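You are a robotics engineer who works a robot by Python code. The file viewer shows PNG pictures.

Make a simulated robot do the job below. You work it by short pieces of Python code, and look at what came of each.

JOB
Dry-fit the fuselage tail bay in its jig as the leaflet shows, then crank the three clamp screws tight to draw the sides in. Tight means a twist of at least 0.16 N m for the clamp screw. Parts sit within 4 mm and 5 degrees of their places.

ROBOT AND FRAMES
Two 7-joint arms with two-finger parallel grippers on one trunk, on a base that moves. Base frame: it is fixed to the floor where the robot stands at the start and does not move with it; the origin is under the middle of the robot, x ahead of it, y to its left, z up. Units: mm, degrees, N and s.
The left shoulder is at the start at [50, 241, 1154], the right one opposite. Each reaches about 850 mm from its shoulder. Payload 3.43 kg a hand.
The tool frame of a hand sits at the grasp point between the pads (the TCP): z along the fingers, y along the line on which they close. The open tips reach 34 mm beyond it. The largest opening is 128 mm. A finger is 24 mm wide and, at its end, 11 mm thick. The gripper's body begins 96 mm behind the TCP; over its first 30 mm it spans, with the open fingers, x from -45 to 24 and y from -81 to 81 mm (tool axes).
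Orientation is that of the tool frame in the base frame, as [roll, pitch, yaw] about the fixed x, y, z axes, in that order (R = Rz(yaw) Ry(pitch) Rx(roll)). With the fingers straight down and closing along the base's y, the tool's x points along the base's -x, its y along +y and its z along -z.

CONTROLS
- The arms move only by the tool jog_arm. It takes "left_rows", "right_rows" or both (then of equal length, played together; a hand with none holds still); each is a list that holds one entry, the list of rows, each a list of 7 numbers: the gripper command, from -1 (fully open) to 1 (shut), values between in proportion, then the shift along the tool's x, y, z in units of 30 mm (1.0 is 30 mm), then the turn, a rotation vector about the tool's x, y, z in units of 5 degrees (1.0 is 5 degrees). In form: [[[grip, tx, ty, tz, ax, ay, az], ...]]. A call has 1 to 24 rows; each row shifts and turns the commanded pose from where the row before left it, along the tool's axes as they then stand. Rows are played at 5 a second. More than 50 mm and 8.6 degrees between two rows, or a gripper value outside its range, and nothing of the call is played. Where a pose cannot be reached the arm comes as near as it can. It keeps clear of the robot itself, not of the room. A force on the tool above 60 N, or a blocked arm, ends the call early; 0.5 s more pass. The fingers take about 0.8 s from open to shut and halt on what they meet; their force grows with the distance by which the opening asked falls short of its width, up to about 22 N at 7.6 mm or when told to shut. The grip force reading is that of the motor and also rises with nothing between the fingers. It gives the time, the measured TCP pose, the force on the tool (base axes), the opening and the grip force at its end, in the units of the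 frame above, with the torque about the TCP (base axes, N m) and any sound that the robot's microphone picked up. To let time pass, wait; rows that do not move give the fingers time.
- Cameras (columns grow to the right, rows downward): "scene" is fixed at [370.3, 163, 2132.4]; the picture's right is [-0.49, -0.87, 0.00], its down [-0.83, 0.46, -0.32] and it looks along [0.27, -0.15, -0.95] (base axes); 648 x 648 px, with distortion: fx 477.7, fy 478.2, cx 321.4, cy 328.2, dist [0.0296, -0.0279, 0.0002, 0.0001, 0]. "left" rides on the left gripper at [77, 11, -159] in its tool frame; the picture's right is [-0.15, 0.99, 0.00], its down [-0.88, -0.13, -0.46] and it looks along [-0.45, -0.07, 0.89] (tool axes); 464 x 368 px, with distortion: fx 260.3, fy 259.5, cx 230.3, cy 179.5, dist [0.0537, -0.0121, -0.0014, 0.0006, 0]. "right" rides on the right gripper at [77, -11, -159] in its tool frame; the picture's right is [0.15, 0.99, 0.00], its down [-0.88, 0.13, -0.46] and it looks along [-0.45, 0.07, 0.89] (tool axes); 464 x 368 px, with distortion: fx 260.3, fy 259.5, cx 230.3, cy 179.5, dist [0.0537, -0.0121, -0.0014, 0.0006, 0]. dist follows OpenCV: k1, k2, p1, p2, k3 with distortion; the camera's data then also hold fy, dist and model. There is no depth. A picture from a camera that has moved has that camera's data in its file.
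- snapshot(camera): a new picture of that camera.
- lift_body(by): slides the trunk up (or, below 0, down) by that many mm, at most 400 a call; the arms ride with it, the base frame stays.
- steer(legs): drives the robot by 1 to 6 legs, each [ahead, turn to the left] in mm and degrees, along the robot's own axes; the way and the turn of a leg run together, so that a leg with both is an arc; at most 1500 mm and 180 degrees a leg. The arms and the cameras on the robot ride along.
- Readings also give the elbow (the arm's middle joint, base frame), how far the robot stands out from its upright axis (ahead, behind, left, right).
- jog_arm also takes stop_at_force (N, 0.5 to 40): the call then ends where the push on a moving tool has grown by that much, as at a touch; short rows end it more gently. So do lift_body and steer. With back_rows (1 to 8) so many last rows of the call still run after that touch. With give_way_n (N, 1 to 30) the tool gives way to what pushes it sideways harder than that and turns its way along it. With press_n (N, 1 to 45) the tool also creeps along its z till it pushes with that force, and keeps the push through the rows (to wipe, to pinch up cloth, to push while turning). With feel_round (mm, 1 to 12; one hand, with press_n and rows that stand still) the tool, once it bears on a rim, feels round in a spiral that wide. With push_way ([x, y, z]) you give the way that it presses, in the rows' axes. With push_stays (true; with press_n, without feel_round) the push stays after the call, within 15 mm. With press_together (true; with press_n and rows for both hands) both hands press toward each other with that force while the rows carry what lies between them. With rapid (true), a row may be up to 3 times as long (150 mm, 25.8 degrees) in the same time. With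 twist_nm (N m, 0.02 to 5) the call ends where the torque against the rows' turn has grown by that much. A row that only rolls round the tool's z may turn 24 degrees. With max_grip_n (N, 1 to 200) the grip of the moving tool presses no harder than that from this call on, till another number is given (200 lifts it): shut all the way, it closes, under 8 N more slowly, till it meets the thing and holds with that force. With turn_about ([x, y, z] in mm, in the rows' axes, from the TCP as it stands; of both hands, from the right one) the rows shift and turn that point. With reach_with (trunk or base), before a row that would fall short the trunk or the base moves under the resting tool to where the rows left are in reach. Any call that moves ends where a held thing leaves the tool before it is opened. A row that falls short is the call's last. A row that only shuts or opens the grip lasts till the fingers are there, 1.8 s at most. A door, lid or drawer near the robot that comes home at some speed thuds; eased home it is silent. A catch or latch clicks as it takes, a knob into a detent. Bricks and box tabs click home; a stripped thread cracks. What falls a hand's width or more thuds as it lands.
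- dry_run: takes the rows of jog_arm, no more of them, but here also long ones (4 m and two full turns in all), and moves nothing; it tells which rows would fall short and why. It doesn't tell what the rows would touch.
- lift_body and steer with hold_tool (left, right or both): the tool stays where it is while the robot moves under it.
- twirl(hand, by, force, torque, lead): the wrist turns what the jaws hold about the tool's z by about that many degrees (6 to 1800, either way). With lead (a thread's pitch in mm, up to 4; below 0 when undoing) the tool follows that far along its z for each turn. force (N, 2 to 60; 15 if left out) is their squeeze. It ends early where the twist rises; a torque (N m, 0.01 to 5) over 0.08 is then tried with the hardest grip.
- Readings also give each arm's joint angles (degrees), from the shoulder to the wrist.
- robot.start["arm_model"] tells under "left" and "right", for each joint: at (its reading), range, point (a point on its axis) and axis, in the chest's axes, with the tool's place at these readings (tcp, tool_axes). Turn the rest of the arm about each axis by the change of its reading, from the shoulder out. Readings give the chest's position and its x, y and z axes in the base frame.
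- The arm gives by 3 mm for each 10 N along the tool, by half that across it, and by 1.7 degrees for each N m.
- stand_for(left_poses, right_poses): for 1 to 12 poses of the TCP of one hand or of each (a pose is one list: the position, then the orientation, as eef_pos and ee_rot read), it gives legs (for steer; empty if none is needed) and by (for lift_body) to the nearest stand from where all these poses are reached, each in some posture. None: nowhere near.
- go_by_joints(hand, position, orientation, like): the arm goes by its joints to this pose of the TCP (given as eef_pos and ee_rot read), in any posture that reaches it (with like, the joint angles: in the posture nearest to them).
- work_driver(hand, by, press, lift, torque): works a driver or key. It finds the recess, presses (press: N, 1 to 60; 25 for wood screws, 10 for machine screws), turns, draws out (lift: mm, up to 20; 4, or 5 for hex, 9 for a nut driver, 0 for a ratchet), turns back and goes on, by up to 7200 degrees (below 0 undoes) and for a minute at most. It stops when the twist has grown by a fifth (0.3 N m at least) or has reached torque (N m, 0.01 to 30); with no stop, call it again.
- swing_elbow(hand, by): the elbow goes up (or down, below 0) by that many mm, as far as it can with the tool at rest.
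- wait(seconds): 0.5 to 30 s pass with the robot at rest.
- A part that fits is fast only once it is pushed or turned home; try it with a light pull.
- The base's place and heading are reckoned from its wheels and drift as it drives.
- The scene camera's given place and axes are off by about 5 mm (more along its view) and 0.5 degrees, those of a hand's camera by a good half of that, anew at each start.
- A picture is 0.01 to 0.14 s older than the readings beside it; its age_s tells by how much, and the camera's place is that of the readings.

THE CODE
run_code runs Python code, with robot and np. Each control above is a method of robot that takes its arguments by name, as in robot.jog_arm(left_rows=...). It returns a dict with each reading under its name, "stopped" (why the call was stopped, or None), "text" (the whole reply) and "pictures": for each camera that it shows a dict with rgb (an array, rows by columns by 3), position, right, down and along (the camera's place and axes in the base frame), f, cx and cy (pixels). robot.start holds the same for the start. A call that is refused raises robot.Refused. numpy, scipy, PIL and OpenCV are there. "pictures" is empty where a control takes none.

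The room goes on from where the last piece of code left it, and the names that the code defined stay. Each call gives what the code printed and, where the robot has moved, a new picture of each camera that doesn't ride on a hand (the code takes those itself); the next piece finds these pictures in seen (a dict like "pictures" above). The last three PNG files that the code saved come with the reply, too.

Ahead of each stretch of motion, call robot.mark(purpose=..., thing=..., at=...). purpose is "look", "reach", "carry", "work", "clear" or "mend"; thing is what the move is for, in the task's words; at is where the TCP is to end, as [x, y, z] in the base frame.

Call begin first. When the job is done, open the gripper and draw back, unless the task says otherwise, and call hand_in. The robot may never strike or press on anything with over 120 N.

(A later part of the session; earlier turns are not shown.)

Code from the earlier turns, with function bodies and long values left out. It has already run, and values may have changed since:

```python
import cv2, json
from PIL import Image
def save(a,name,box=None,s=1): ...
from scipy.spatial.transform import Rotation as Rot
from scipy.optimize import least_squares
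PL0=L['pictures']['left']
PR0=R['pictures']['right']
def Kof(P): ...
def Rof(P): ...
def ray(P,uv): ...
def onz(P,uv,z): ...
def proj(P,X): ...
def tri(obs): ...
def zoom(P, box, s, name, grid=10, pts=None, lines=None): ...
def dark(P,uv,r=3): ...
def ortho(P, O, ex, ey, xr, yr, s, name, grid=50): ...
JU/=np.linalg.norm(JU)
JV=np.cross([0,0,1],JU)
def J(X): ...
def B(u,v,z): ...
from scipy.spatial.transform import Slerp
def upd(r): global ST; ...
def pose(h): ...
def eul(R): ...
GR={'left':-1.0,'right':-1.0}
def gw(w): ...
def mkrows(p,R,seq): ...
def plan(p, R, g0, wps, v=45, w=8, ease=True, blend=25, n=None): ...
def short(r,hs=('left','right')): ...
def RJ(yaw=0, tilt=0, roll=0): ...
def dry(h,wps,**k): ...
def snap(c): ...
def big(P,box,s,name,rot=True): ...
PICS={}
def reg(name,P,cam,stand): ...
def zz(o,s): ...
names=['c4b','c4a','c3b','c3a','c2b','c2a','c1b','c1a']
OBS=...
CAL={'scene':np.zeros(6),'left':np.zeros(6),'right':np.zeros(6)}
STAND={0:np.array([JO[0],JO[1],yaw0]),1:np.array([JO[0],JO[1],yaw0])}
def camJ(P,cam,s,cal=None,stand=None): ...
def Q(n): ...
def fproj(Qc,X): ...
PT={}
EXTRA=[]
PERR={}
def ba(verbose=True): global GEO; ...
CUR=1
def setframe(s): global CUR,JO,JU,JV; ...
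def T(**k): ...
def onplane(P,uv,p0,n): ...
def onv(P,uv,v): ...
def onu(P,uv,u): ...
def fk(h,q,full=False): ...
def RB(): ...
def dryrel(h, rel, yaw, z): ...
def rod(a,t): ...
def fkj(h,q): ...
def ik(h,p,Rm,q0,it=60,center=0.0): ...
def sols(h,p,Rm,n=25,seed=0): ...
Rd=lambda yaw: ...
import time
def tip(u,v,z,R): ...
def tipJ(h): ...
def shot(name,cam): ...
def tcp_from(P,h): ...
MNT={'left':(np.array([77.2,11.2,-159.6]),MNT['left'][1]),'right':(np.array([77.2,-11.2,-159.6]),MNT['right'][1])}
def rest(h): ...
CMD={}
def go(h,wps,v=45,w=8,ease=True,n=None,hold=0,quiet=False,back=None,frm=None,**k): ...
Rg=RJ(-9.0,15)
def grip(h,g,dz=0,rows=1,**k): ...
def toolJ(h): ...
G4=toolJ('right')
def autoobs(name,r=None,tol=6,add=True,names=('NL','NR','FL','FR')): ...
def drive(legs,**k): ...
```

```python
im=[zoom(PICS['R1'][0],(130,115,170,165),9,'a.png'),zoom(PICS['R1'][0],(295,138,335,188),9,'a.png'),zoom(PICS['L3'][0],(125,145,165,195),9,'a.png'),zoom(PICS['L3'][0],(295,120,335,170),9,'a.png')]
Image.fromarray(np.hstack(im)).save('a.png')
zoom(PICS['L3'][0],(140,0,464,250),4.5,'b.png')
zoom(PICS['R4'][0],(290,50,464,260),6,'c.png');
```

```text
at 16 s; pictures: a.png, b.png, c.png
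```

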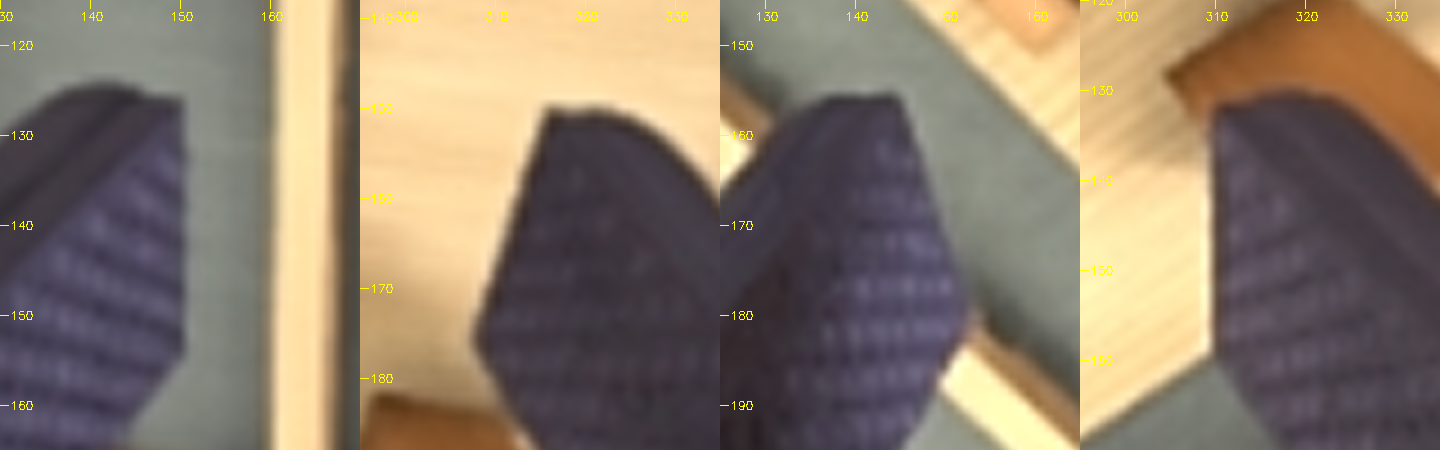

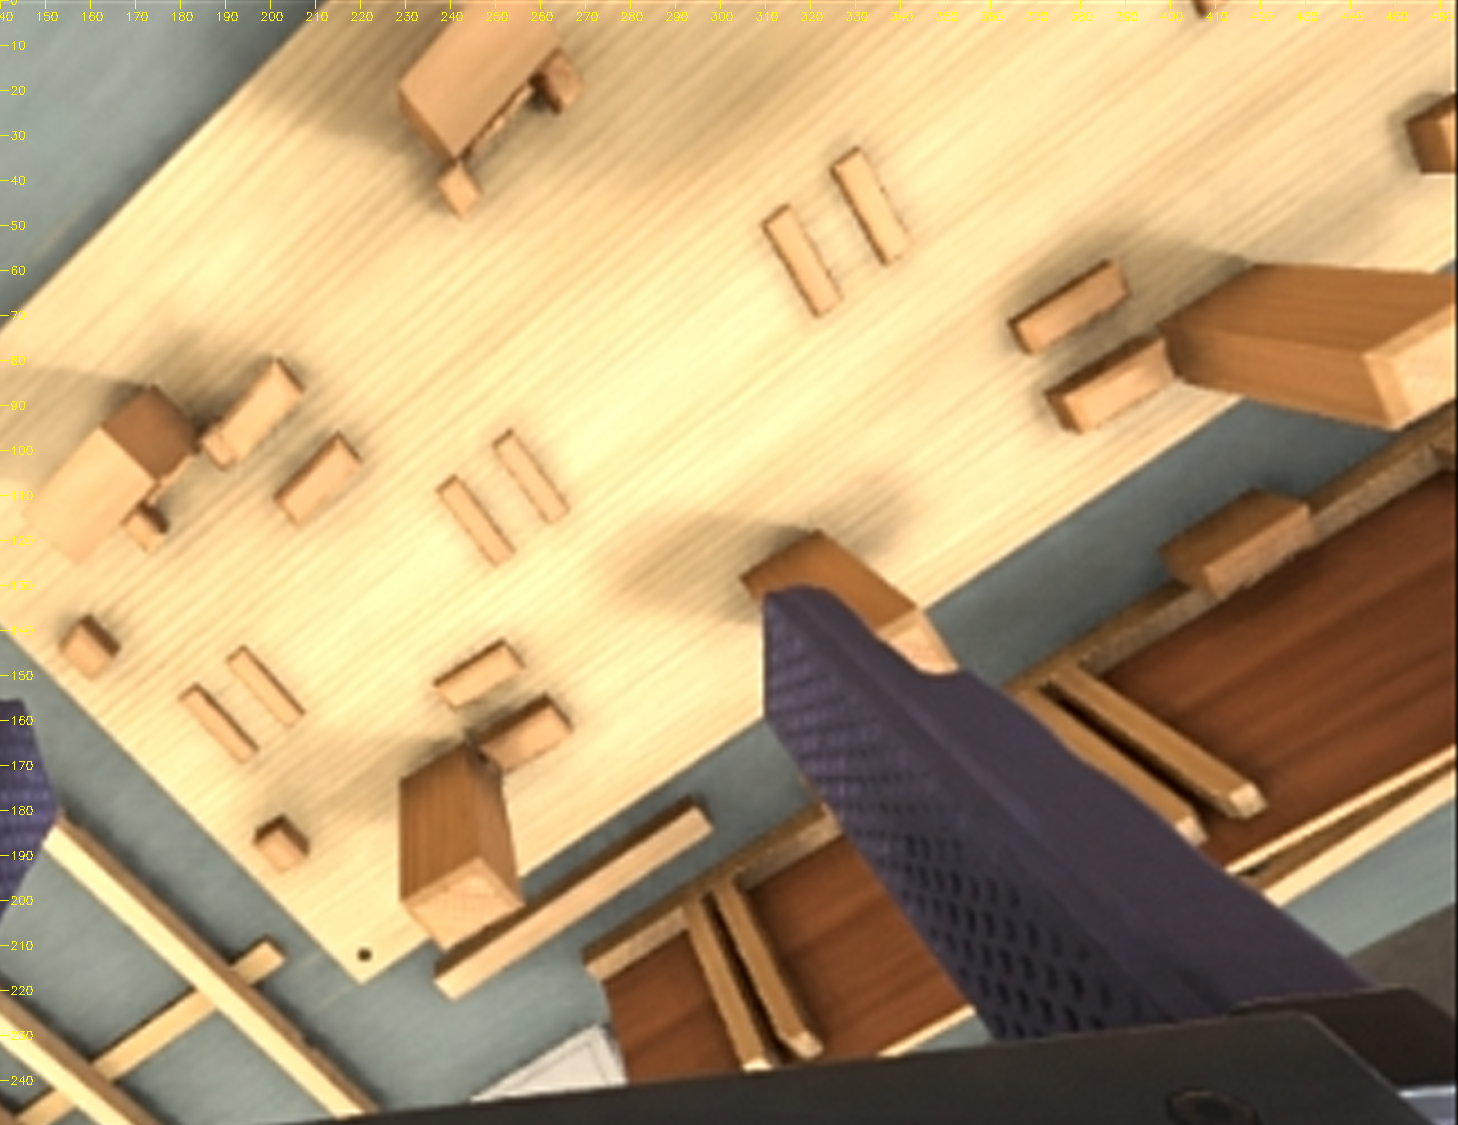

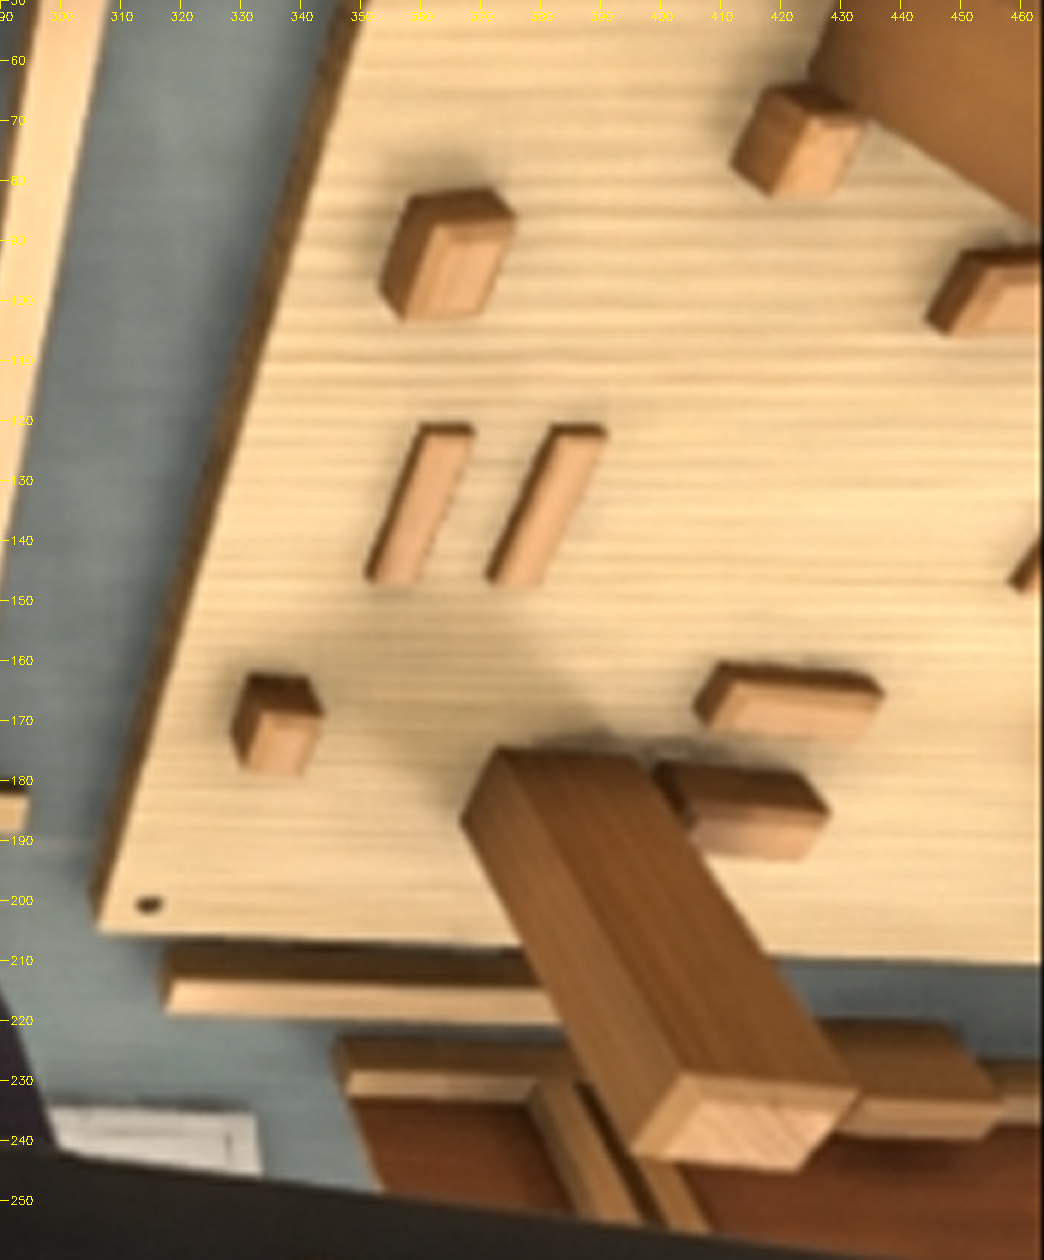

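```python
b=zz((140,0),4.5);c=zz((290,50),6)
for n,p in zip(names[:6],[(219,726),(266,688),(476,523),(532,478),(804,263),(874,208)]): OBS.append(('L3',n,b(*p)))
OBS+=[('L3','n2NR',b(398,92)),('L3','n2FR',b(453,159)),('L3','n3NL',b(100,428)),('L3','n3FL',b(156,481))]
OBS+=[('R4','c4b',c(422,509)),('R4','c4a',c(550,511)),('R4','f3NR',c(681,1074)),('R4','f3NL',c(858,1089))]
OBS+=[('L3','f3NR',b(401,905)),('L3','f3NL',b(481,858))]
OBS[:]=[o for o in OBS if o[1] not in('f1FL',)]
# X4 corners where it lay, and the rack bar's end
OBS+=[('R2','x4n',proj(Q('R2'),[569.4,98.7,874])),('R2','x4f',proj(Q('R2'),[586.1,202,874])),('S0','x4n',proj(Q('S0'),[569.3,97.2,875])),('S0','x4f',proj(Q('S0'),[585.7,201.2,875])),('R1','x4n',proj(Q('R1'),[570.4,96.3,875]))]
OBS+=[('R2','rbF',proj(Q('R2'),[560,128,874])),('R3','rbF',np.array([271.8,89.7])),('R1','rbF',proj(Q('R1'),[555.3,125.3,875])),('S0','rbF',proj(Q('S0'),[555,126,875])),('R4','rbF',np.array([146,184.5]))]
FT={'right':[((1,-1),(150.4,126)),((-1,-1),(150.6,154.3)),((1,1),(315.4,149.7)),((-1,1),(307.3,176))],'left':[((1,-1),(145,155.6)),((-1,-1),(152.7,180)),((1,1),(309.7,131.6)),((-1,1),(309.9,159.3))]}
def camT(h,cal):
    P=dict(PL0 if h=='left' else PR0);Rc=MNT[h][1];P['position']=MNT[h][0]+Rc.T@cal[:3];P['right'],P['down'],P['along']=Rot.from_rotvec(np.radians(cal[3:])).as_matrix()@Rc;return P
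for h in FT:
    for s,uv in FT[h]: print(h,s,onplane(camT(h,CAL[h]),uv,[0,64*s[1],0],np.array([0,1.,0])),onplane(camT(h,CAL[h]),uv,[0,0,34],np.array([0,0,1.])))
def ft_res(g,cal,st,pt):
    r=[]
    for h in FT:
        Pq=camT(h,cal[h]);X=np.array([onplane(Pq,uv,[0,0,34],np.array([0,0,1.])) for s,uv in FT[h]])
        r+=[X[:,0].mean()/0.4,X[:,1].mean()/0.3]
    return np.array(r)
EXTRA[:]=[ft_res,lambda g,cal,st,pt:(pt['x4n'][2]-872.3)/1.0]
t0=time.time();ba();print(time.time()-t0)
for n in sorted(PT): print(n,PT[n],end='; ')
setframe(CUR)
```

```text
right (1, -1) [ 13.28 -64.    32.88] [ 12.92 -64.3   34.  ]
right (-1, -1) [-10.13 -64.    33.77] [-10.23 -64.06  34.  ]
right (1, 1) [13.31 64.   32.81] [12.93 64.47 34.  ]
right (-1, 1) [-9.6  64.   32.07] [-10.45  64.76  34.  ]
left (1, -1) [ 13.38 -64.    29.68] [ 11.87 -65.72  34.  ]
left (-1, -1) [ -7.89 -64.    29.09] [-10.17 -65.96  34.  ]
left (1, 1) [11.49 64.   35.42] [11.99 63.62 34.  ]
left (-1, 1) [-11.72  64.    35.34] [-11.09  63.64  34.  ]
geo [262.76 147.63 874.16] [0.41 0.29 1.55]
scene [-1.97 -0.12  5.02 -0.34  0.1   0.22] sd [2.24 2.5  1.94 0.11 0.1  0.11]
left [ 0.66 -1.68 -0.6   0.12 -0.35 -0.17] sd [0.44 0.51 1.45 0.09 0.08 0.09]
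right [-1.39  2.38  1.49  0.06  0.16  0.15] sd [0.46 0.56 1.37 0.09 0.09 0.08]
{0: array([ 684.62,  -34.61, -101.08]), 1: array([ 677.6 ,  -33.52, -100.65]), 2: array([ 679.94,  -30.17, -100.29])}
rms 0.22600754527145347 [('R1', 'f2NL', array([-0.18,  1.23]))]
23.86450982093811
FL [-262.76  147.63  874.16]; FR [262.76 147.63 874.16]; NL [-262.76 -147.63  874.16]; NR [ 262.76 -147.63  874.16]; c1a [-232.14   10.24  879.35]; c1b [-204.32   10.15  879.24]; c2a [-88.91  10.03 879.62]; c2b [-61.06   9.94 879.56]; c3a [ 61.23  10.05 879.77]; c3b [ 89.27   9.73 880.62]; c4a [204.16   9.87 879.29]; c4b [232.19   9.78 879.6 ]; f1FL [-175.54   77.64 1074.52]; f1NL [-188.01  115.56  981.73]; f1NR [-151.58  115.8   975.53]; f2FL [-18.17 128.89 981.3 ]; f2FR [ 18.42 126.51 979.8 ]; f2NL [-18.13 101.39 979.41]; f2NR [ 18.48 100.02 976.61]; f3NL [152.44  86.27 980.51]; f3NR [188.43  83.69 980.62]; h1 [-165.88 -138.46  950.41]; h2 [   4.81 -123.21  950.43]; h3 [ 175.49 -108.21  949.12]; n1FR [-148.58 -112.53  971.57]; n1NL [-186.42 -139.34  970.53]; n1NR [-146.62 -136.5   970.81]; n2FL [ -17.83 -101.57  971.39]; n2FR [ 22.3  -97.59 971.96]; n2NL [ -15.44 -124.72  969.8 ]; n2NR [  24.59 -120.36  969.84]; n3FL [152.78 -86.48 971.75]; n3NL [ 155.19 -109.45  969.93]; n3NR [ 195.11 -106.42  970.46]; rbF [561.32 130.64 863.75]; x4f [588.31 203.11 870.55]; x4n [571.44  98.19 871.83];
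at 16 s; pictures: none, as the robot has not moved
```

```python
def edgeline(q,p0,p1,n=15,r=3,mode='ridge'):
    # sub-pixel centre of a bright ridge between two pixels
    from scipy.ndimage import map_coordinates
    g=q['rgb'].astype(float).mean(2);p0=np.array(p0,float);p1=np.array(p1,float);d=(p1-p0)/np.linalg.norm(p1-p0);nn=np.array([-d[1],d[0]]);out=[]
    s=np.arange(-r,r+.01,.1)
    for t in np.linspace(0,1,n):
        c=p0+t*(p1-p0);pr=map_coordinates(g,[c[1]+s*nn[1],c[0]+s*nn[0]],order=3)
        w=np.clip(pr-(pr.max()-0.35*(pr.max()-pr.min())),0,None);out.append(c+nn*(w*s).sum()/w.sum())
    return np.array(out)
eS=edgeline(Q('S0'),(228,271.6),(360,233.8),r=2.5);eL=edgeline(Q('L3'),(425,186.7),(461,167.7),r=2.2,n=6);eL2=edgeline(Q('L3'),(340,232.7),(353,226),r=2.2,n=3)
for z in (1005,1010,1015):
    print(z,[np.array([onz(Q(n),p,z) for p in e])[[0,-1],:2].ravel() for n,e in(('S0',eS),('L3',eL),('L3',eL2))])
print(T(S0=(278,263),L3=b(1246,800)),T(S0=(339.5,245),L3=b(807,1046)))
Rp=RJ(-90);Rq=RJ(90)
for R_ in (Rp,Rq):
    Rm=Slerp([0,1],Rot.concatenate([pose('left')[1],R_]))(0.5)
    print(dry('left',[(B(0,100,1150),Rm),(tip(-60,232,1040,R_),R_),(tip(-60,232,972,R_),R_),(tip(-60,232,1110,R_),R_)],n=20)[:600])
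```

```text
1005 [array([-199.38,  239.08,  161.59,  238.73]), array([ -69.19,  239.6 , -119.9 ,  239.66]), array([ 72.17, 239.65,  48.64, 239.67])]
1010 [array([-199.09,  236.48,  160.27,  236.14]), array([ -67.64,  234.79, -117.63,  234.85]), array([ 71.72, 234.84,  48.53, 234.86])]
1015 [array([-198.81,  233.88,  158.95,  233.54]), array([ -66.09,  229.98, -115.36,  230.04]), array([ 71.27, 230.03,  48.41, 230.05])]
(array([-69.33, 228.35, 991.99]), [array([-0.1,  0.1]), array([-0.1,  0.3])]) (array([101.25, 228.37, 992.88]), [array([-0.1,  0.1]), array([-0.1,  0.1])])
left hand would fall short: row 7, 8, 9, 10, 11, 12, 13, 17, 18, 19 (row 7: joint 6, 7 at its end (1 is at the shoulder); short by 28.0 mm and 5.0 degrees; another posture of the arm reaches the last pose; with reach_with the robot looks for a place from which the rows are in reach)
every row is in reach
at 16 s; pictures: scene
```

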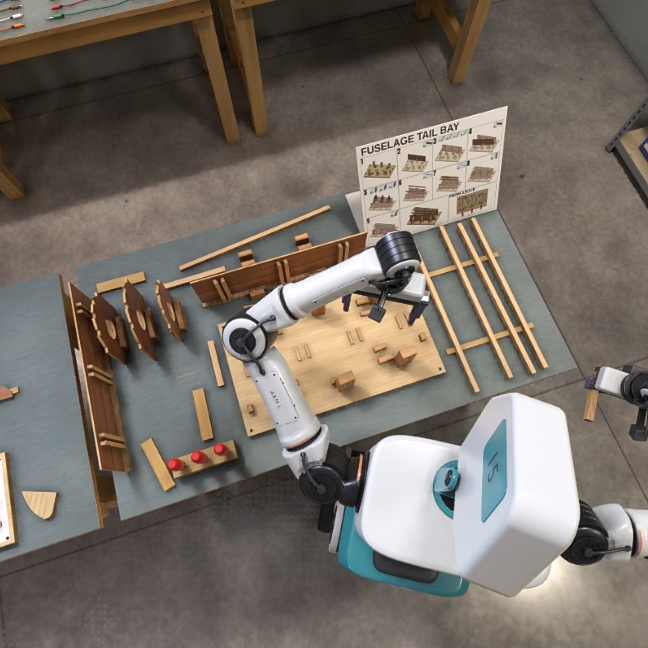

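```python
Rq=RJ(90)
robot.mark(purpose='reach',thing='far side panel',at=list(tip(-59.5,232,977.5,Rq)))
go('left',[(B(-10,130,1150),RJ(45),gw(80)),(tip(-59.5,232,1035,Rq),Rq,gw(40))])
q=shot('L4','left');autoobs('L4')
zoom(q,(0,0,464,280),3.2,'a.png',grid=20,lines=[((-300,238,1006),(182,238,1006)),((-59.5,223,992),(-59.5,235,992)),((-230,223,992),(-230,235,992))]);
```

```text
t=19.4 stopped=None
 left J=[ -58.22  233.   1068.7 ] rot=[179.7, -0.2, -100.3] F=[-0.3, 0.4, 0.9] T=[-0.02, 0.0, -0.01] w=40.2 gf=0.2 q=[120.2, 44.6, -120.9, 48.8, -68.4, 97.5, -59.6] 
  tip [ -57.6   232.11 1035.22] err [1.79 0.23 0.22] rot [-0.14  0.23 -0.07] settle [ 0.51 -0.77  0.52] cmd-meas before None
   ["left joints allow a turn about the tool's z of: [110.0, -230.0]"]
L4 []
at 19 s; pictures: scene, a.png
```

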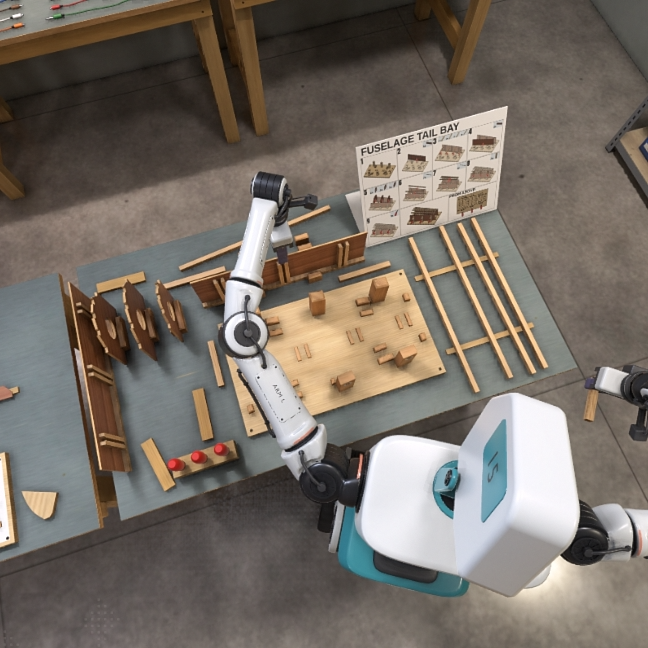

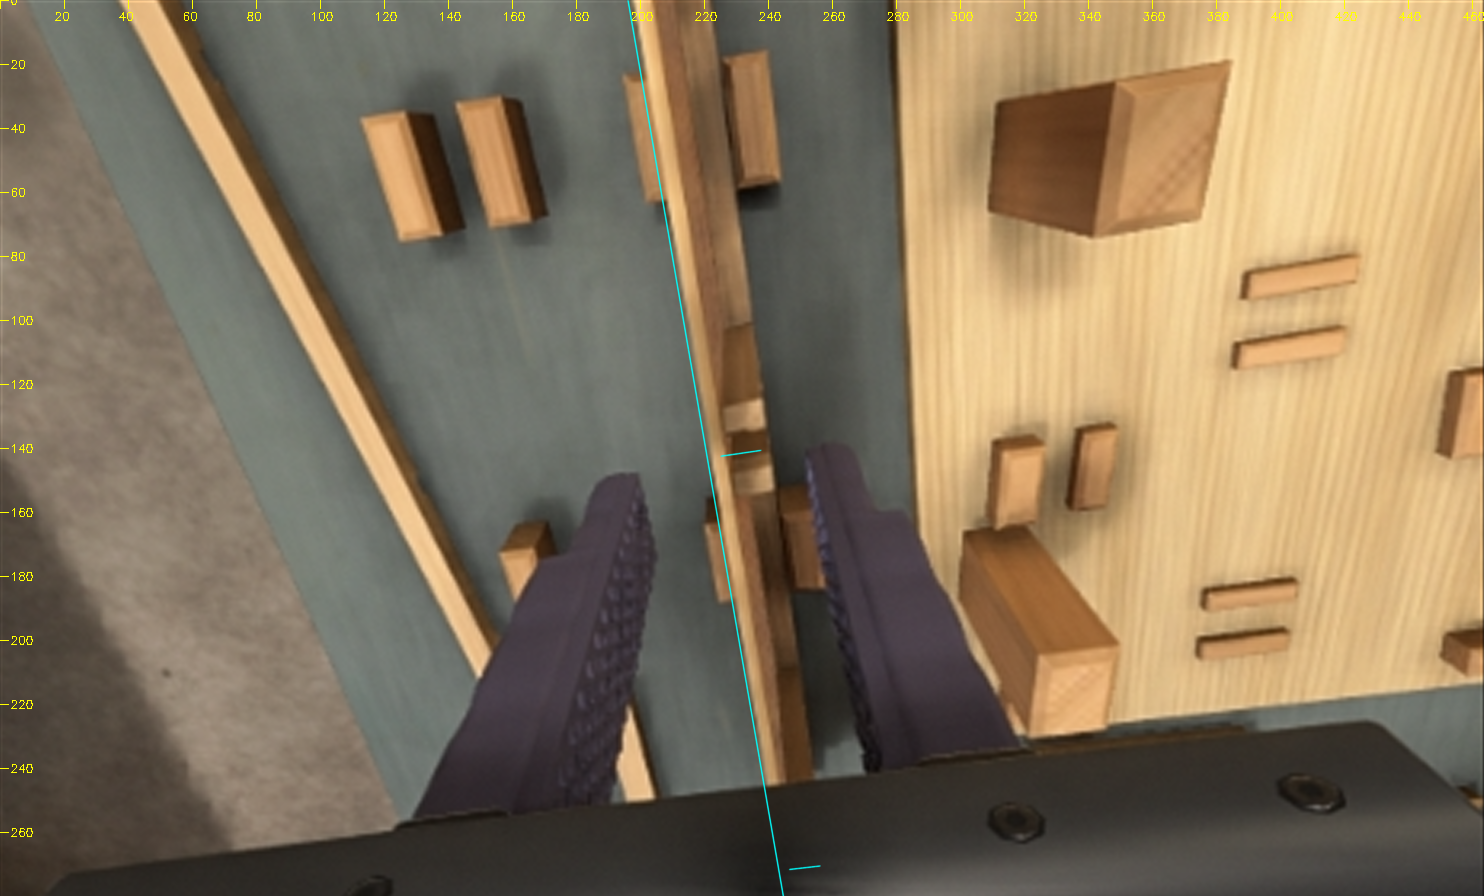

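```python
from scipy.ndimage import map_coordinates, gaussian_filter
ZB=874.2;ZT=860.
class Box:
    def __init__(s,u,v,z,su,sv,h,yaw=0,ch=0,use=True,R=None):
        s.p=np.array([u,v,z,su,sv,h,yaw,ch],float);s.use=use;s.R=R
    def geo(s,p=None):
        u,v,z,su,sv,h,yaw,ch=s.p if p is None else p
        sg=np.array([[-1,-1],[1,-1],[1,1],[-1,1]],float)
        V=[np.c_[sg*[su/2,sv/2],np.zeros(4)],np.c_[sg*[su/2,sv/2],np.full(4,h-ch)]]
        if s.p[7]>0: V.append(np.c_[sg*[su/2-ch,sv/2-ch],np.full(4,h)])
        V=np.vstack(V);M=rod([0,0,1],np.radians(yaw))
        if s.R is not None: M=M@s.R
        return V@M.T+[u,v,z]
    def topo(s):
        F=[[3,2,1,0]]+[[i,(i+1)%4,4+(i+1)%4,4+i] for i in range(4)]
        if s.p[7]>0: F+=[[4+i,4+(i+1)%4,8+(i+1)%4,8+i] for i in range(4)]+[[8,9,10,11]]
        else: F+=[[4,5,6,7]]
        return F
    def planes(s):
        V=s.geo();N=[];D=[]
        for f in s.topo():
            n=np.cross(V[f[1]]-V[f[0]],V[f[2]]-V[f[0]]);n/=np.linalg.norm(n);N.append(n);D.append(n@V[f[0]])
        return np.array(N),np.array(D)
    def edges(s,o):
        N,D=s.planes();V=s.geo();fr=N@o-D>0;E={}
        for k,f in enumerate(s.topo()):
            for i in range(4): E.setdefault(tuple(sorted((f[i],f[(i+1)%4]))),[]).append(k)
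        out=[]
        for e,(a,b) in E.items():
            if fr[a]!=fr[b] or (fr[a] and fr[b] and (1<=a<=4 or 1<=b<=4) and not(1<=a<=4 and 1<=b<=4)): out.append(e)
        return out
def hidden(o,X,boxes):
    H=np.zeros(len(X),bool);d=X-o
    for bx in boxes:
        N,D=bx.planes();D=D-0.3;den=d@N.T;num=(D-N@o)[None,:]
        with np.errstate(divide='ignore',invalid='ignore'): t=num/den
        t0=np.where(den<0,t,-np.inf).max(1);t1=np.where(den>0,t,np.inf).min(1)
        H|=(t0<t1)&(t0<1)&(t1>0)
    return H
def gmask(q,cam):
    a=q['rgb'].astype(int);m=np.zeros(a.shape[:2],np.uint8)
    if cam!='scene':
        m[(a[...,2]>a[...,1]+3)&(a.sum(2)<420)&(a[...,0]>a[...,1]-3)]=1
        m=cv2.morphologyEx(m,cv2.MORPH_OPEN,np.ones((3,3),np.uint8));m=cv2.morphologyEx(m,cv2.MORPH_CLOSE,np.ones((7,7),np.uint8))
        poly=[(0,280),(16,272),(430,224),(464,250),(464,368),(0,368)] if cam=='left' else [(0,234),(30,209),(440,259),(464,280),(464,368),(0,368)]
        cv2.fillPoly(m,[np.array(poly,np.int32)],1);m=cv2.dilate(m,np.ones((7,7),np.uint8))
    m[:2]=1;m[-2:]=1;m[:,:2]=1;m[:,-2:]=1
    return m
def measure(q,cam,model,names,R=2.5,step=2.5,thr=8):
    o=q['position'];m=gmask(q,cam);H,W=m.shape;img=q['rgb'].astype(float);recs=[]
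    for n in names:
        bx=model[n];V=bx.geo()
        if ((V-o)@q['along']).min()<30: continue
        for e in bx.edges(o):
            uv=fproj(q,V[list(e)]);Lp=np.linalg.norm(uv[1]-uv[0])
            if Lp<4 or Lp>3000: continue
            k=int(min(max(1,(Lp-3)//step),60));ts=(1.5+(np.arange(k)+.5)*(Lp-3)/k)/Lp
            recs+=[(n,e[0],e[1],t) for t in ts]
    if not recs: return None
    Vs={n:model[n].geo() for n in names}
    A=np.array([Vs[n][i] for n,i,j,t in recs]);Bv=np.array([Vs[n][j] for n,i,j,t in recs]);t=np.array([r[3] for r in recs])[:,None];X=A+t*(Bv-A)
    Xc=(X-o)@np.array([q['right'],q['down'],q['along']]).T
    uv=fproj(q,X);ok=(uv[:,0]>2)&(uv[:,0]<W-3)&(uv[:,1]>2)&(uv[:,1]<H-3)&((Xc[:,0]**2+Xc[:,1]**2)<1.6*Xc[:,2]**2)
    ok[ok]&=m[uv[ok,1].round().astype(int),uv[ok,0].round().astype(int)]==0
    ok[ok]&=~hidden(o,X[ok],model.values())
    idx=np.where(ok)[0]
    if len(idx)==0: return None
    X=X[idx];uv=uv[idx];dv=(Bv-A)[idx];tg=fproj(q,X+dv/np.linalg.norm(dv,axis=1)[:,None]*.2)-uv;tg/=np.linalg.norm(tg,axis=1)[:,None];nn=np.c_[-tg[:,1],tg[:,0]]
    s=np.arange(-R-.5,R+.51,.125);pr=0
    for a in(-1,0,1):
        P=uv[:,None,:]+a*tg[:,None,:]+s[None,:,None]*nn[:,None,:]
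        pr=pr+np.stack([map_coordinates(img[...,c],[P[...,1],P[...,0]],order=3,mode='nearest') for c in range(3)],-1)/3
    G=np.linalg.norm(pr[:,8:]-pr[:,:-8],axis=2);ss=s[4:-4]
    Gw=G*np.exp(-0.5*(ss/(R*1.0))**2);pk=np.zeros_like(G,bool);pk[:,1:-1]=(G[:,1:-1]>=G[:,2:])&(G[:,1:-1]>=G[:,:-2]);k=(Gw*pk).argmax(1);g=(G*pk)[np.arange(len(k)),k]
    good=g>thr*1.7
    return dict(rec=[recs[i] for i in idx[good]],X=X[good],uv=(uv+ss[k][:,None]*nn)[good],n=nn[good],w=np.clip(g[good]/60,0.25,1),off=ss[k][good])
def draw(q,model,names,box,s,name,grid=20):
    im=zoom(q,box,s,'tmp.jpg',grid=grid);o=q['position']
    for n in names:
        bx=model[n];V=bx.geo()
        if ((V-o)@q['along']).min()<30: continue
        for e in bx.edges(o):
            X=np.linspace(V[e[0]],V[e[1]],int(max(3,np.linalg.norm(V[e[0]]-V[e[1]])/2.5)));Xc=(X-o)@np.array([q['right'],q['down'],q['along']]).T
            X=X[~hidden(o,X,model.values())&((Xc[:,0]**2+Xc[:,1]**2)<1.8*Xc[:,2]**2)]
            if len(X):
                for p in (fproj(q,X)-box[:2])*s:
                    if abs(p).max()<5000: cv2.circle(im,(int(round(p[0])),int(round(p[1]))),1,(0,255,255),-1)
    if name: Image.fromarray(im).save(name)
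    return im
t5=np.tan(np.radians(5))
M={'board':Box(0,0,ZT,550,319.5,ZB-ZT)}
for n in names: M[n]=Box(PT[n][0],10,ZB,10,40,5.3,0,0)
for i,u in enumerate((-169.3,1.2,171.7)): M['f%d'%(i+1)]=Box(u,114.5-u*t5,ZB,36,28,110,-5,4)
for i,u in enumerate((-167.5,3.3,174)): M['n%d'%(i+1)]=Box(u,-111.3+u*t5,ZB,40,24,96.5,5,0)
for k,u in(('L',-127),('R',128)):
    M['fo'+k]=Box(u,108-u*t5,ZB,36,15,20,-5,2);M['fi'+k]=Box(u-1,73.5-u*t5,ZB,36,12,12,-5,2)
    M['ni'+k]=Box(u-1,-56+u*t5,ZB,36,12,12,5,2);M['no'+k]=Box(u,-90.5+u*t5,ZB,36,12,16,5,2)
for k,u in(('L',-248),('R',248)):
    M['fs'+k]=Box(u,92.5-u*t5,ZB,14,18,24,-5,2);M['ns'+k]=Box(u,-74.5+u*t5,ZB,14,18,24,5,2)
for i,u in enumerate((-170,0.7,171.5)):
    for k,d in(('a',-21.5),('b',21.5)): M['g%d%s'%(i+1,k)]=Box(u+d,-91.5+(u+d)*t5,ZB,10,12,20,5,1.5)
JIG=list(M)
c=zz((0,0),3.2)
OBS+=[('L4','c2b',c(1302,277)),('L4','c2a',c(1292,347)),('L4','c1b',c(1251,596)),('L4','c1a',c(1245,646)),('L4','f2FR',c(1115,80)),('L4','f2NR',c(1232,60)),('L4','f2FL',c(1094,238)),('L4','f2NL',c(1200,219)),('L4','f1FR',c(1036,654)),('L4','f1NR',c(1119,644))]
OBS[:]=[o for o in OBS if o[1]!='f1FR']
ba();setframe(CUR)
draw(Q('L4'),M,JIG,(270,0,464,240),5,'a.png');draw(Q('L1'),M,JIG,(0,0,330,230),4.4,'b.png');draw(Q('R4'),M,JIG,(290,30,464,260),5,'c.png');
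```

```text
geo [261.92 147.09 875.86] [0.33 0.23 1.3 ]
scene [-2.11  0.76  7.39 -0.34  0.05  0.27] sd [2.21 2.48 1.59 0.11 0.1  0.11]
left [ 0.35 -1.84 -0.43  0.13 -0.27 -0.13] sd [0.51 0.51 1.12 0.08 0.07 0.08]
right [-1.31  2.56  1.22  0.03  0.15  0.16] sd [0.45 0.53 1.14 0.09 0.08 0.08]
{0: array([ 683.09,  -34.78, -101.05]), 1: array([ 676.83,  -34.18, -100.65]), 2: array([ 678.08,  -30.96, -100.29])}
rms 0.2371016189624372 [('R1', 'f2NR', array([ 0.99, -0.02])), ('R1', 'f2NL', array([-0.13,  1.18]))]
at 19 s; pictures: a.png, b.png, c.png
```

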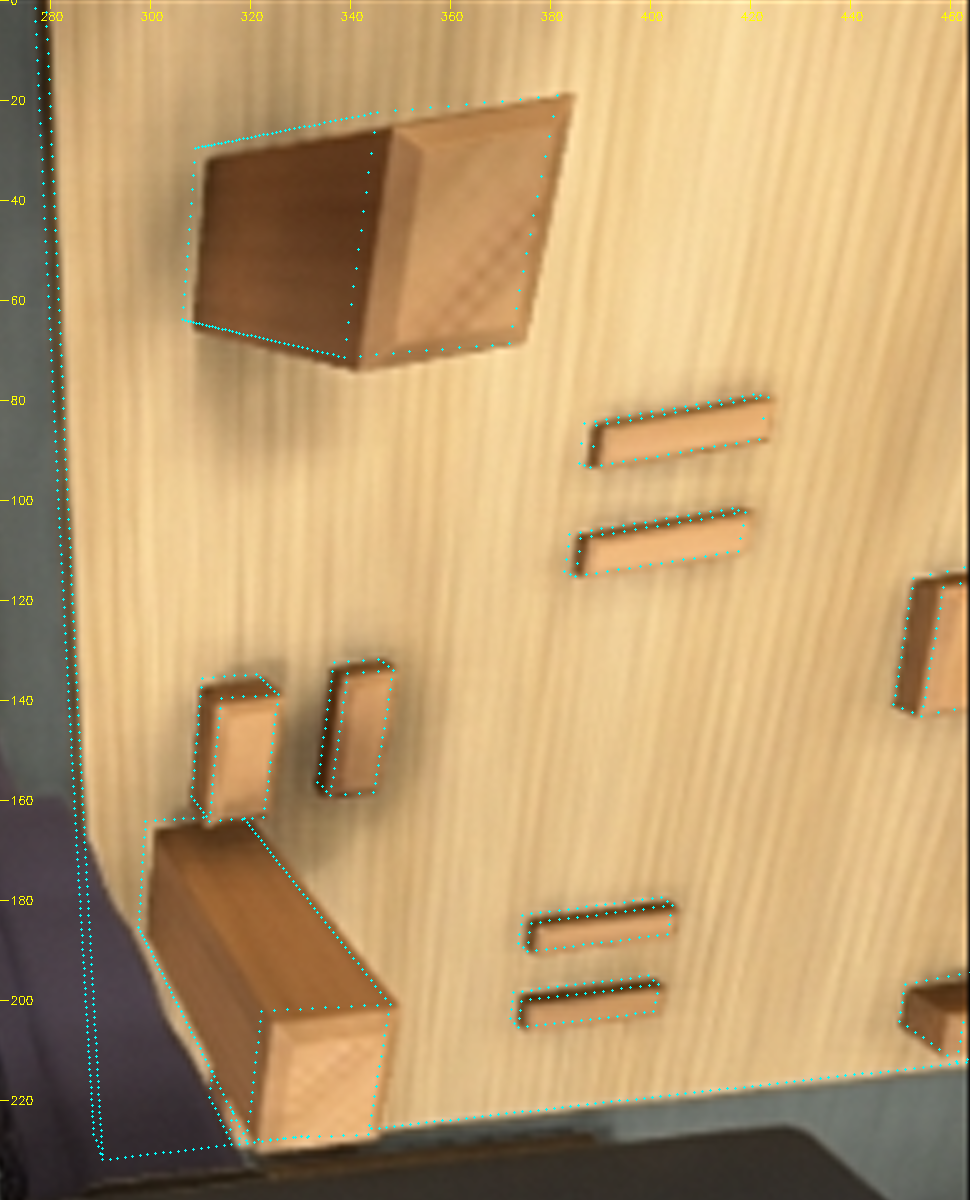

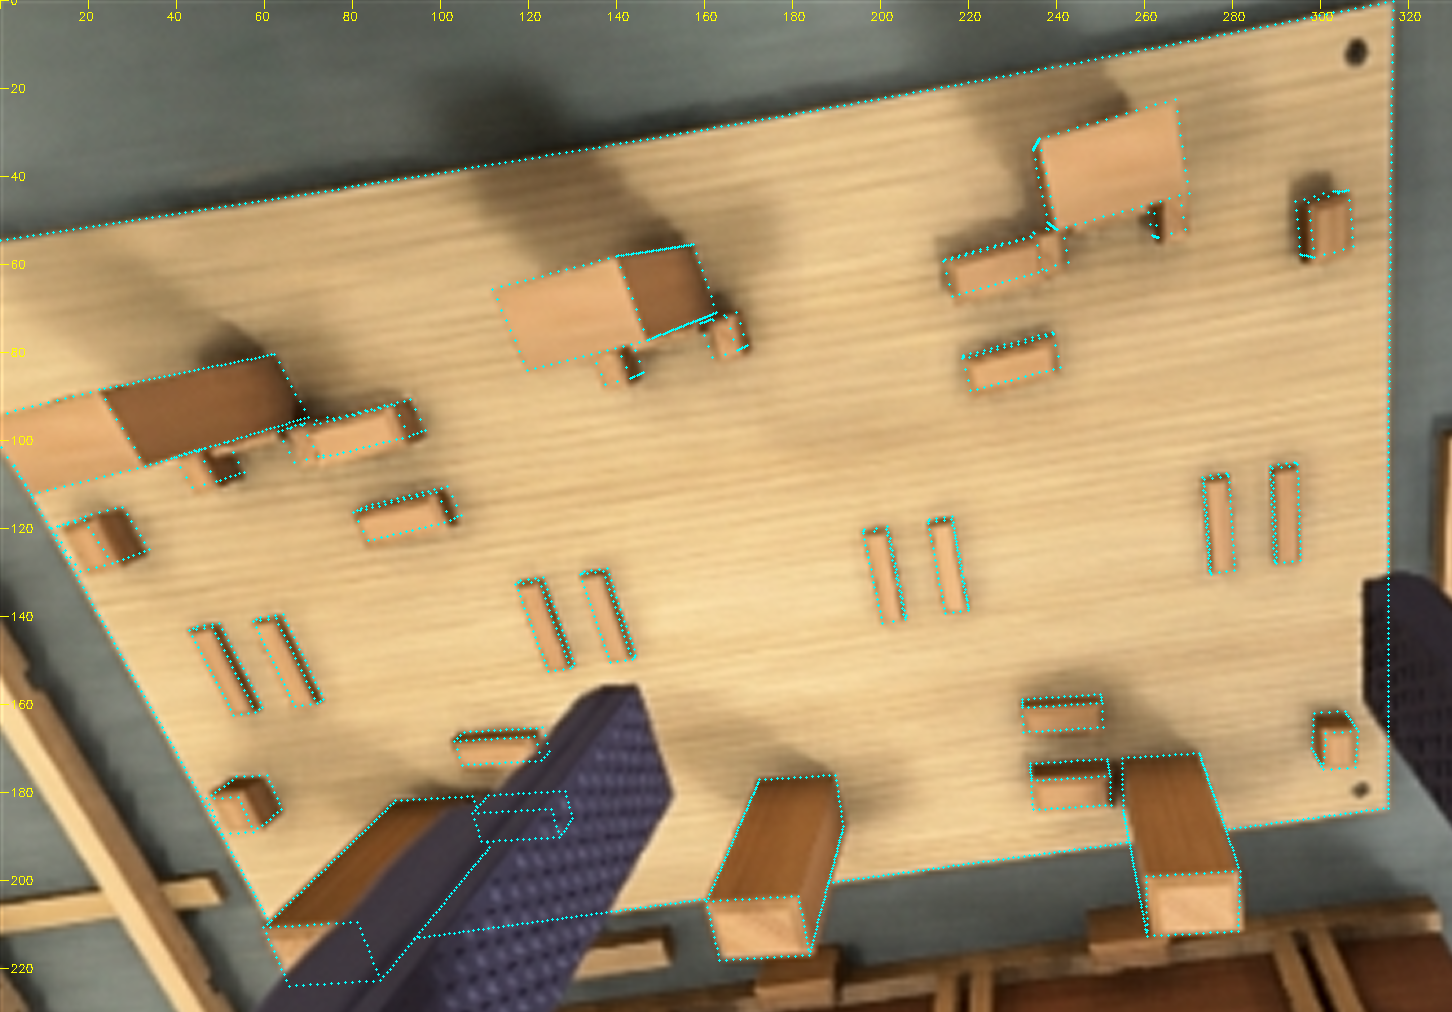

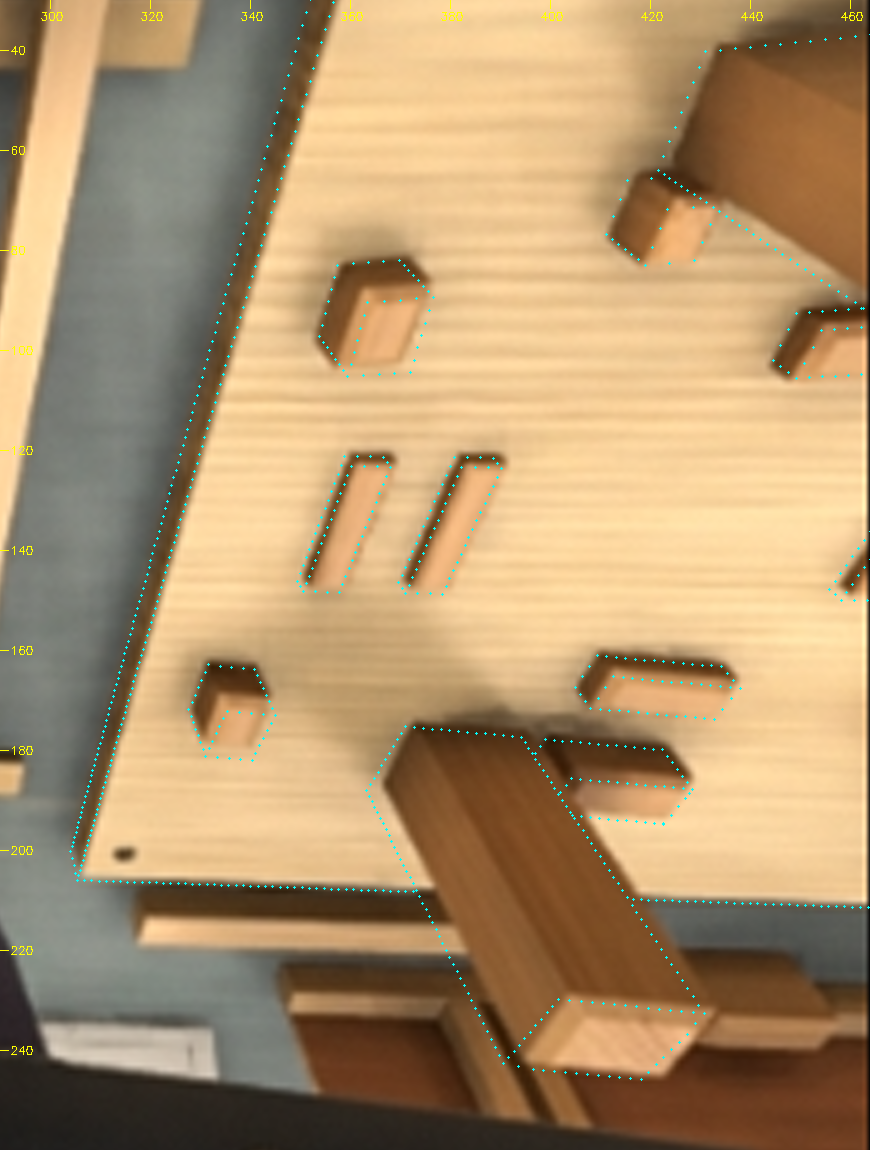

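```python
JP=dict(zb=875.5,bu=548,bv=318.5,ca=262,cb=147.1,vc=10,c1=-217.8,c2=-74.8,c3=75,c4=217.8,cg=27.9,cw=10,cl=39,chh=5,
 fu=170.2,fu0=0.5,fv=114,fsu=35,fsv=28,fh=109,fch=4,nu=170.4,nu0=3.3,nv=-111.3,nsu=39,nsv=24,nh=95,
 ku=127.5,fo=108,fow=14,foh=18,fi=73.5,fiw=12,fih=11,ni=-56,niw=12,nih=11,no=-90.5,now=12,noh=15,kl=35,
 su=248,ssu=13,ssv=18,sh=20,fs=92.5,ns=-74.5,gu=170.4,gu0=0.7,gd=21.5,gv=-91.5,gsu=10,gsv=12,gh=18,tp=5.0)
def jig(p):
    m={};z=p['zb'];tp=p['tp'];t=np.tan(np.radians(tp));s=np.sin(np.radians(tp))
    m['board']=Box(0,0,ZT,p['bu'],p['bv'],z-ZT)
    for i in range(1,5):
        for k,d in(('a',-.5),('b',.5)): m['c%d%s'%(i,k)]=Box(p['c%d'%i]+d*p['cg'],p['vc'],z,p['cw'],p['cl'],p['chh'])
    for i in range(3):
        u=p['fu0']+(i-1)*p['fu'];m['f%d'%(i+1)]=Box(u,p['fv']-u*t,z,p['fsu'],p['fsv'],p['fh'],-tp,p['fch'])
        u=p['nu0']+(i-1)*p['nu'];m['n%d'%(i+1)]=Box(u,p['nv']+u*t,z,p['nsu'],p['nsv'],p['nh'],tp,0)
        for k,d in(('a',-1),('b',1)):
            u=p['gu0']+(i-1)*p['gu']+d*p['gd'];m['g%d%s'%(i+1,k)]=Box(u,p['gv']+u*t,z,p['gsu'],p['gsv'],p['gh'],tp,1.5)
    for k,d in(('L',-1),('R',1)):
        for n,sg,ch in(('fo',-1,2),('fi',-1,2),('ni',1,2),('no',1,2)):
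            u=d*p['ku']+(abs(p[n]-10)-87)*s;m[n+k]=Box(u,p[n]+sg*u*t,z,p['kl'],p[n+'w'],p[n+'h'],sg*tp,ch)
        u=d*p['su'];m['fs'+k]=Box(u,p['fs']-u*t,z,p['ssu'],p['ssv'],p['sh'],-tp,2);m['ns'+k]=Box(u,p['ns']+u*t,z,p['ssu'],p['ssv'],p['sh'],tp,2)
    return m
M.update(jig(JP))
def QC(n,cal=None,st=None,pe=None):
    P,cam,s=PICS[n];c=dict(cal or CAL);e=(PERR if pe is None else pe).get(n)
    if e is not None: c[cam]=c[cam]+e
    return camJ(P,cam,s,c,st)
def packrec(ms,model_names):
    idx={n:i for i,n in enumerate(model_names)}
    return np.array([idx[r[0]]*12+r[1] for r in ms['rec']]),np.array([idx[r[0]]*12+r[2] for r in ms['rec']]),np.array([r[3] for r in ms['rec']])[:,None]
def allV(m,nm):
    V=np.zeros((len(nm)*12,3))
    for i,n in enumerate(nm): g=m[n].geo();V[i*12:i*12+len(g)]=g
    return V
def eba(pics,R=2.5,occ={}):
    global ZB
    keys=list(JP);hp=[p for p in pics if PICS[p][1]!='scene'];sts=sorted({PICS[p][2] for p in pics}|{0})
    MS={}
    for p in pics:
        ms=measure(QC(p),PICS[p][1],{**{k:M[k] for k in JIG},**occ},JIG,R=R);MS[p]=(ms,packrec(ms,JIG))
    x0=np.r_[[JP[k] for k in keys],CAL['scene'],CAL['left'],CAL['right'],np.concatenate([STAND[s] for s in sts]),np.concatenate([PERR.get(p,np.zeros(6)) for p in hp])];nk=len(keys)
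    def un(x):
        jp=dict(zip(keys,x[:nk]));k=nk;cal={'scene':x[k:k+6],'left':x[k+6:k+12],'right':x[k+12:k+18]};k+=18
        st={s:x[k+3*i:k+3*i+3] for i,s in enumerate(sts)};k+=3*len(sts)
        return jp,cal,st,{p:x[k+6*i:k+6*i+6] for i,p in enumerate(hp)}
    cache={}
    def res(x,det=False):
        jp,cal,st,pe=un(x);key=x[:nk].tobytes()
        if key not in cache: cache[key]=allV(jig(jp),JIG)
        V=cache[key];r=[];D={}
        cs=dict(NL=[-jp['ca'],-jp['cb'],jp['zb']],NR=[jp['ca'],-jp['cb'],jp['zb']],FL=[-jp['ca'],jp['cb'],jp['zb']],FR=[jp['ca'],jp['cb'],jp['zb']])
        for p in pics:
            q=QC(p,cal,st,pe);ms,(i,j,t)=MS[p];e=((fproj(q,V[i]+t*(V[j]-V[i]))-ms['uv'])*ms['n']).sum(1);D[p]=(len(e),round(float(np.median(np.abs(e))),2))
            r.append(e*ms['w']/0.6)
            for o in OBS:
                if o[0]==p and o[1] in cs: r.append((fproj(q,np.array(cs[o[1]]))[0]-o[2])/0.15)
        if det: return D
        r+=[cal['scene']/np.array([4,4,8,.4,.4,.4]),cal['left']/np.array([2,2,3,.25,.25,.25]),cal['right']/np.array([2,2,3,.25,.25,.25])]
        for p in hp: r.append(pe[p]/np.array([.6,.6,.6,.1,.1,.1]))
        r.append(ft_res(None,cal,None,None));r.append((x[:nk]-x0[:nk])/3)
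        return np.concatenate(r)
    S=least_squares(res,x0,loss='soft_l1',f_scale=1,max_nfev=8)
    jp,cal,st,pe=un(S.x);JP.update(jp);CAL.update(cal);STAND.update(st);PERR.update(pe);M.update(jig(JP));ZB=JP['zb'];setframe(CUR)
    for n,a_,b_ in(('NL',-1,-1),('NR',1,-1),('FL',-1,1),('FR',1,1)): PT[n]=np.array([a_*JP['ca'],b_*JP['cb'],ZB])
    print(res(S.x,True))
JPICS=['S0','L0','R0','L1','R1','R4','L3','L4']
t0=time.time()
for R_ in(3,2,1.5): eba(JPICS,R_)
print(time.time()-t0);print({k:round(float(v),1) for k,v in JP.items()});print(CAL,STAND);print({p:PERR[p] for p in JPICS[1:]})
draw(QC('L4'),M,JIG,(270,0,464,240),5,'a.png');draw(QC('L3'),M,JIG,(140,0,464,230),4.4,'b.png');draw(QC('R4'),M,JIG,(290,30,464,260),5,'c.png');
```

```text
{'S0': (626, 0.27), 'L0': (372, 0.24), 'R0': (315, 0.29), 'L1': (852, 0.31), 'R1': (740, 0.2), 'R4': (433, 0.35), 'L3': (661, 0.24), 'L4': (491, 0.41)}
{'S0': (644, 0.19), 'L0': (374, 0.2), 'R0': (321, 0.23), 'L1': (874, 0.25), 'R1': (756, 0.16), 'R4': (446, 0.32), 'L3': (681, 0.2), 'L4': (506, 0.35)}
{'S0': (653, 0.14), 'L0': (353, 0.14), 'R0': (332, 0.13), 'L1': (869, 0.21), 'R1': (768, 0.16), 'R4': (411, 0.21), 'L3': (692, 0.17), 'L4': (501, 0.25)}
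53.99384093284607
{'zb': 860.9, 'bu': 550.2, 'bv': 319.6, 'ca': 262.5, 'cb': 147.4, 'vc': 10.1, 'c1': -218.7, 'c2': -74.8, 'c3': 75.1, 'c4': 218.1, 'cg': 27.7, 'cw': 11.4, 'cl': 41.2, 'chh': 1.6, 'fu': 170.1, 'fu0': -0.0, 'fv': 113.1, 'fsu': 35.8, 'fsv': 27.7, 'fh': 111.2, 'fch': 4.1, 'nu': 170.2, 'nu0': 2.8, 'nv': -110.9, 'nsu': 39.9, 'nsv': 24.1, 'nh': 97.4, 'ku': 128.5, 'fo': 108.5, 'fow': 17.7, 'foh': 18.1, 'fi': 74.4, 'fiw': 13.6, 'fih': 9.6, 'ni': -54.0, 'niw': 11.8, 'nih': 10.5, 'no': -88.3, 'now': 13.5, 'noh': 16.1, 'kl': 35.9, 'su': 248.8, 'ssu': 15.2, 'ssv': 19.5, 'sh': 18.8, 'fs': 93.2, 'ns': -73.0, 'gu': 170.4, 'gu0': -0.6, 'gd': 23.2, 'gv': -89.9, 'gsu': 9.2, 'gsv': 14.3, 'gh': 18.7, 'tp': 5.0}
{'scene': array([-6.93,  0.95, 20.02, -0.24,  0.01,  0.83]), 'left': array([ 0.43, -5.46, 12.85,  0.06, -0.38,  0.32]), 'right': array([-1.84,  1.25, 15.15, -0.08,  0.01,  0.52])} {0: array([ 686.86,  -33.24, -100.46]), 1: array([ 680.26,  -34.72, -100.26]), 2: array([678.79, -30.99, -99.74])}
{'L0': array([ 0.11, -0.09,  0.29, -0.12, -0.03, -0.03]), 'R0': array([-0.16, -0.12, -0.01, -0.02,  0.06,  0.03]), 'L1': array([ 0.43, -0.12,  0.26, -0.  , -0.02, -0.04]), 'R1': array([ 0.03,  0.  , -0.31, -0.03, -0.01,  0.  ]), 'R4': array([-0.42, -0.25,  0.45, -0.  , -0.  ,  0.01]), 'L3': array([ 0.21, -0.66, -0.68, -0.05, -0.02,  0.05]), 'L4': array([-0.59, -1.07, -0.02,  0.04,  0.01,  0.05])}
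at 19 s; pictures: a.png, b.png, c.png
```

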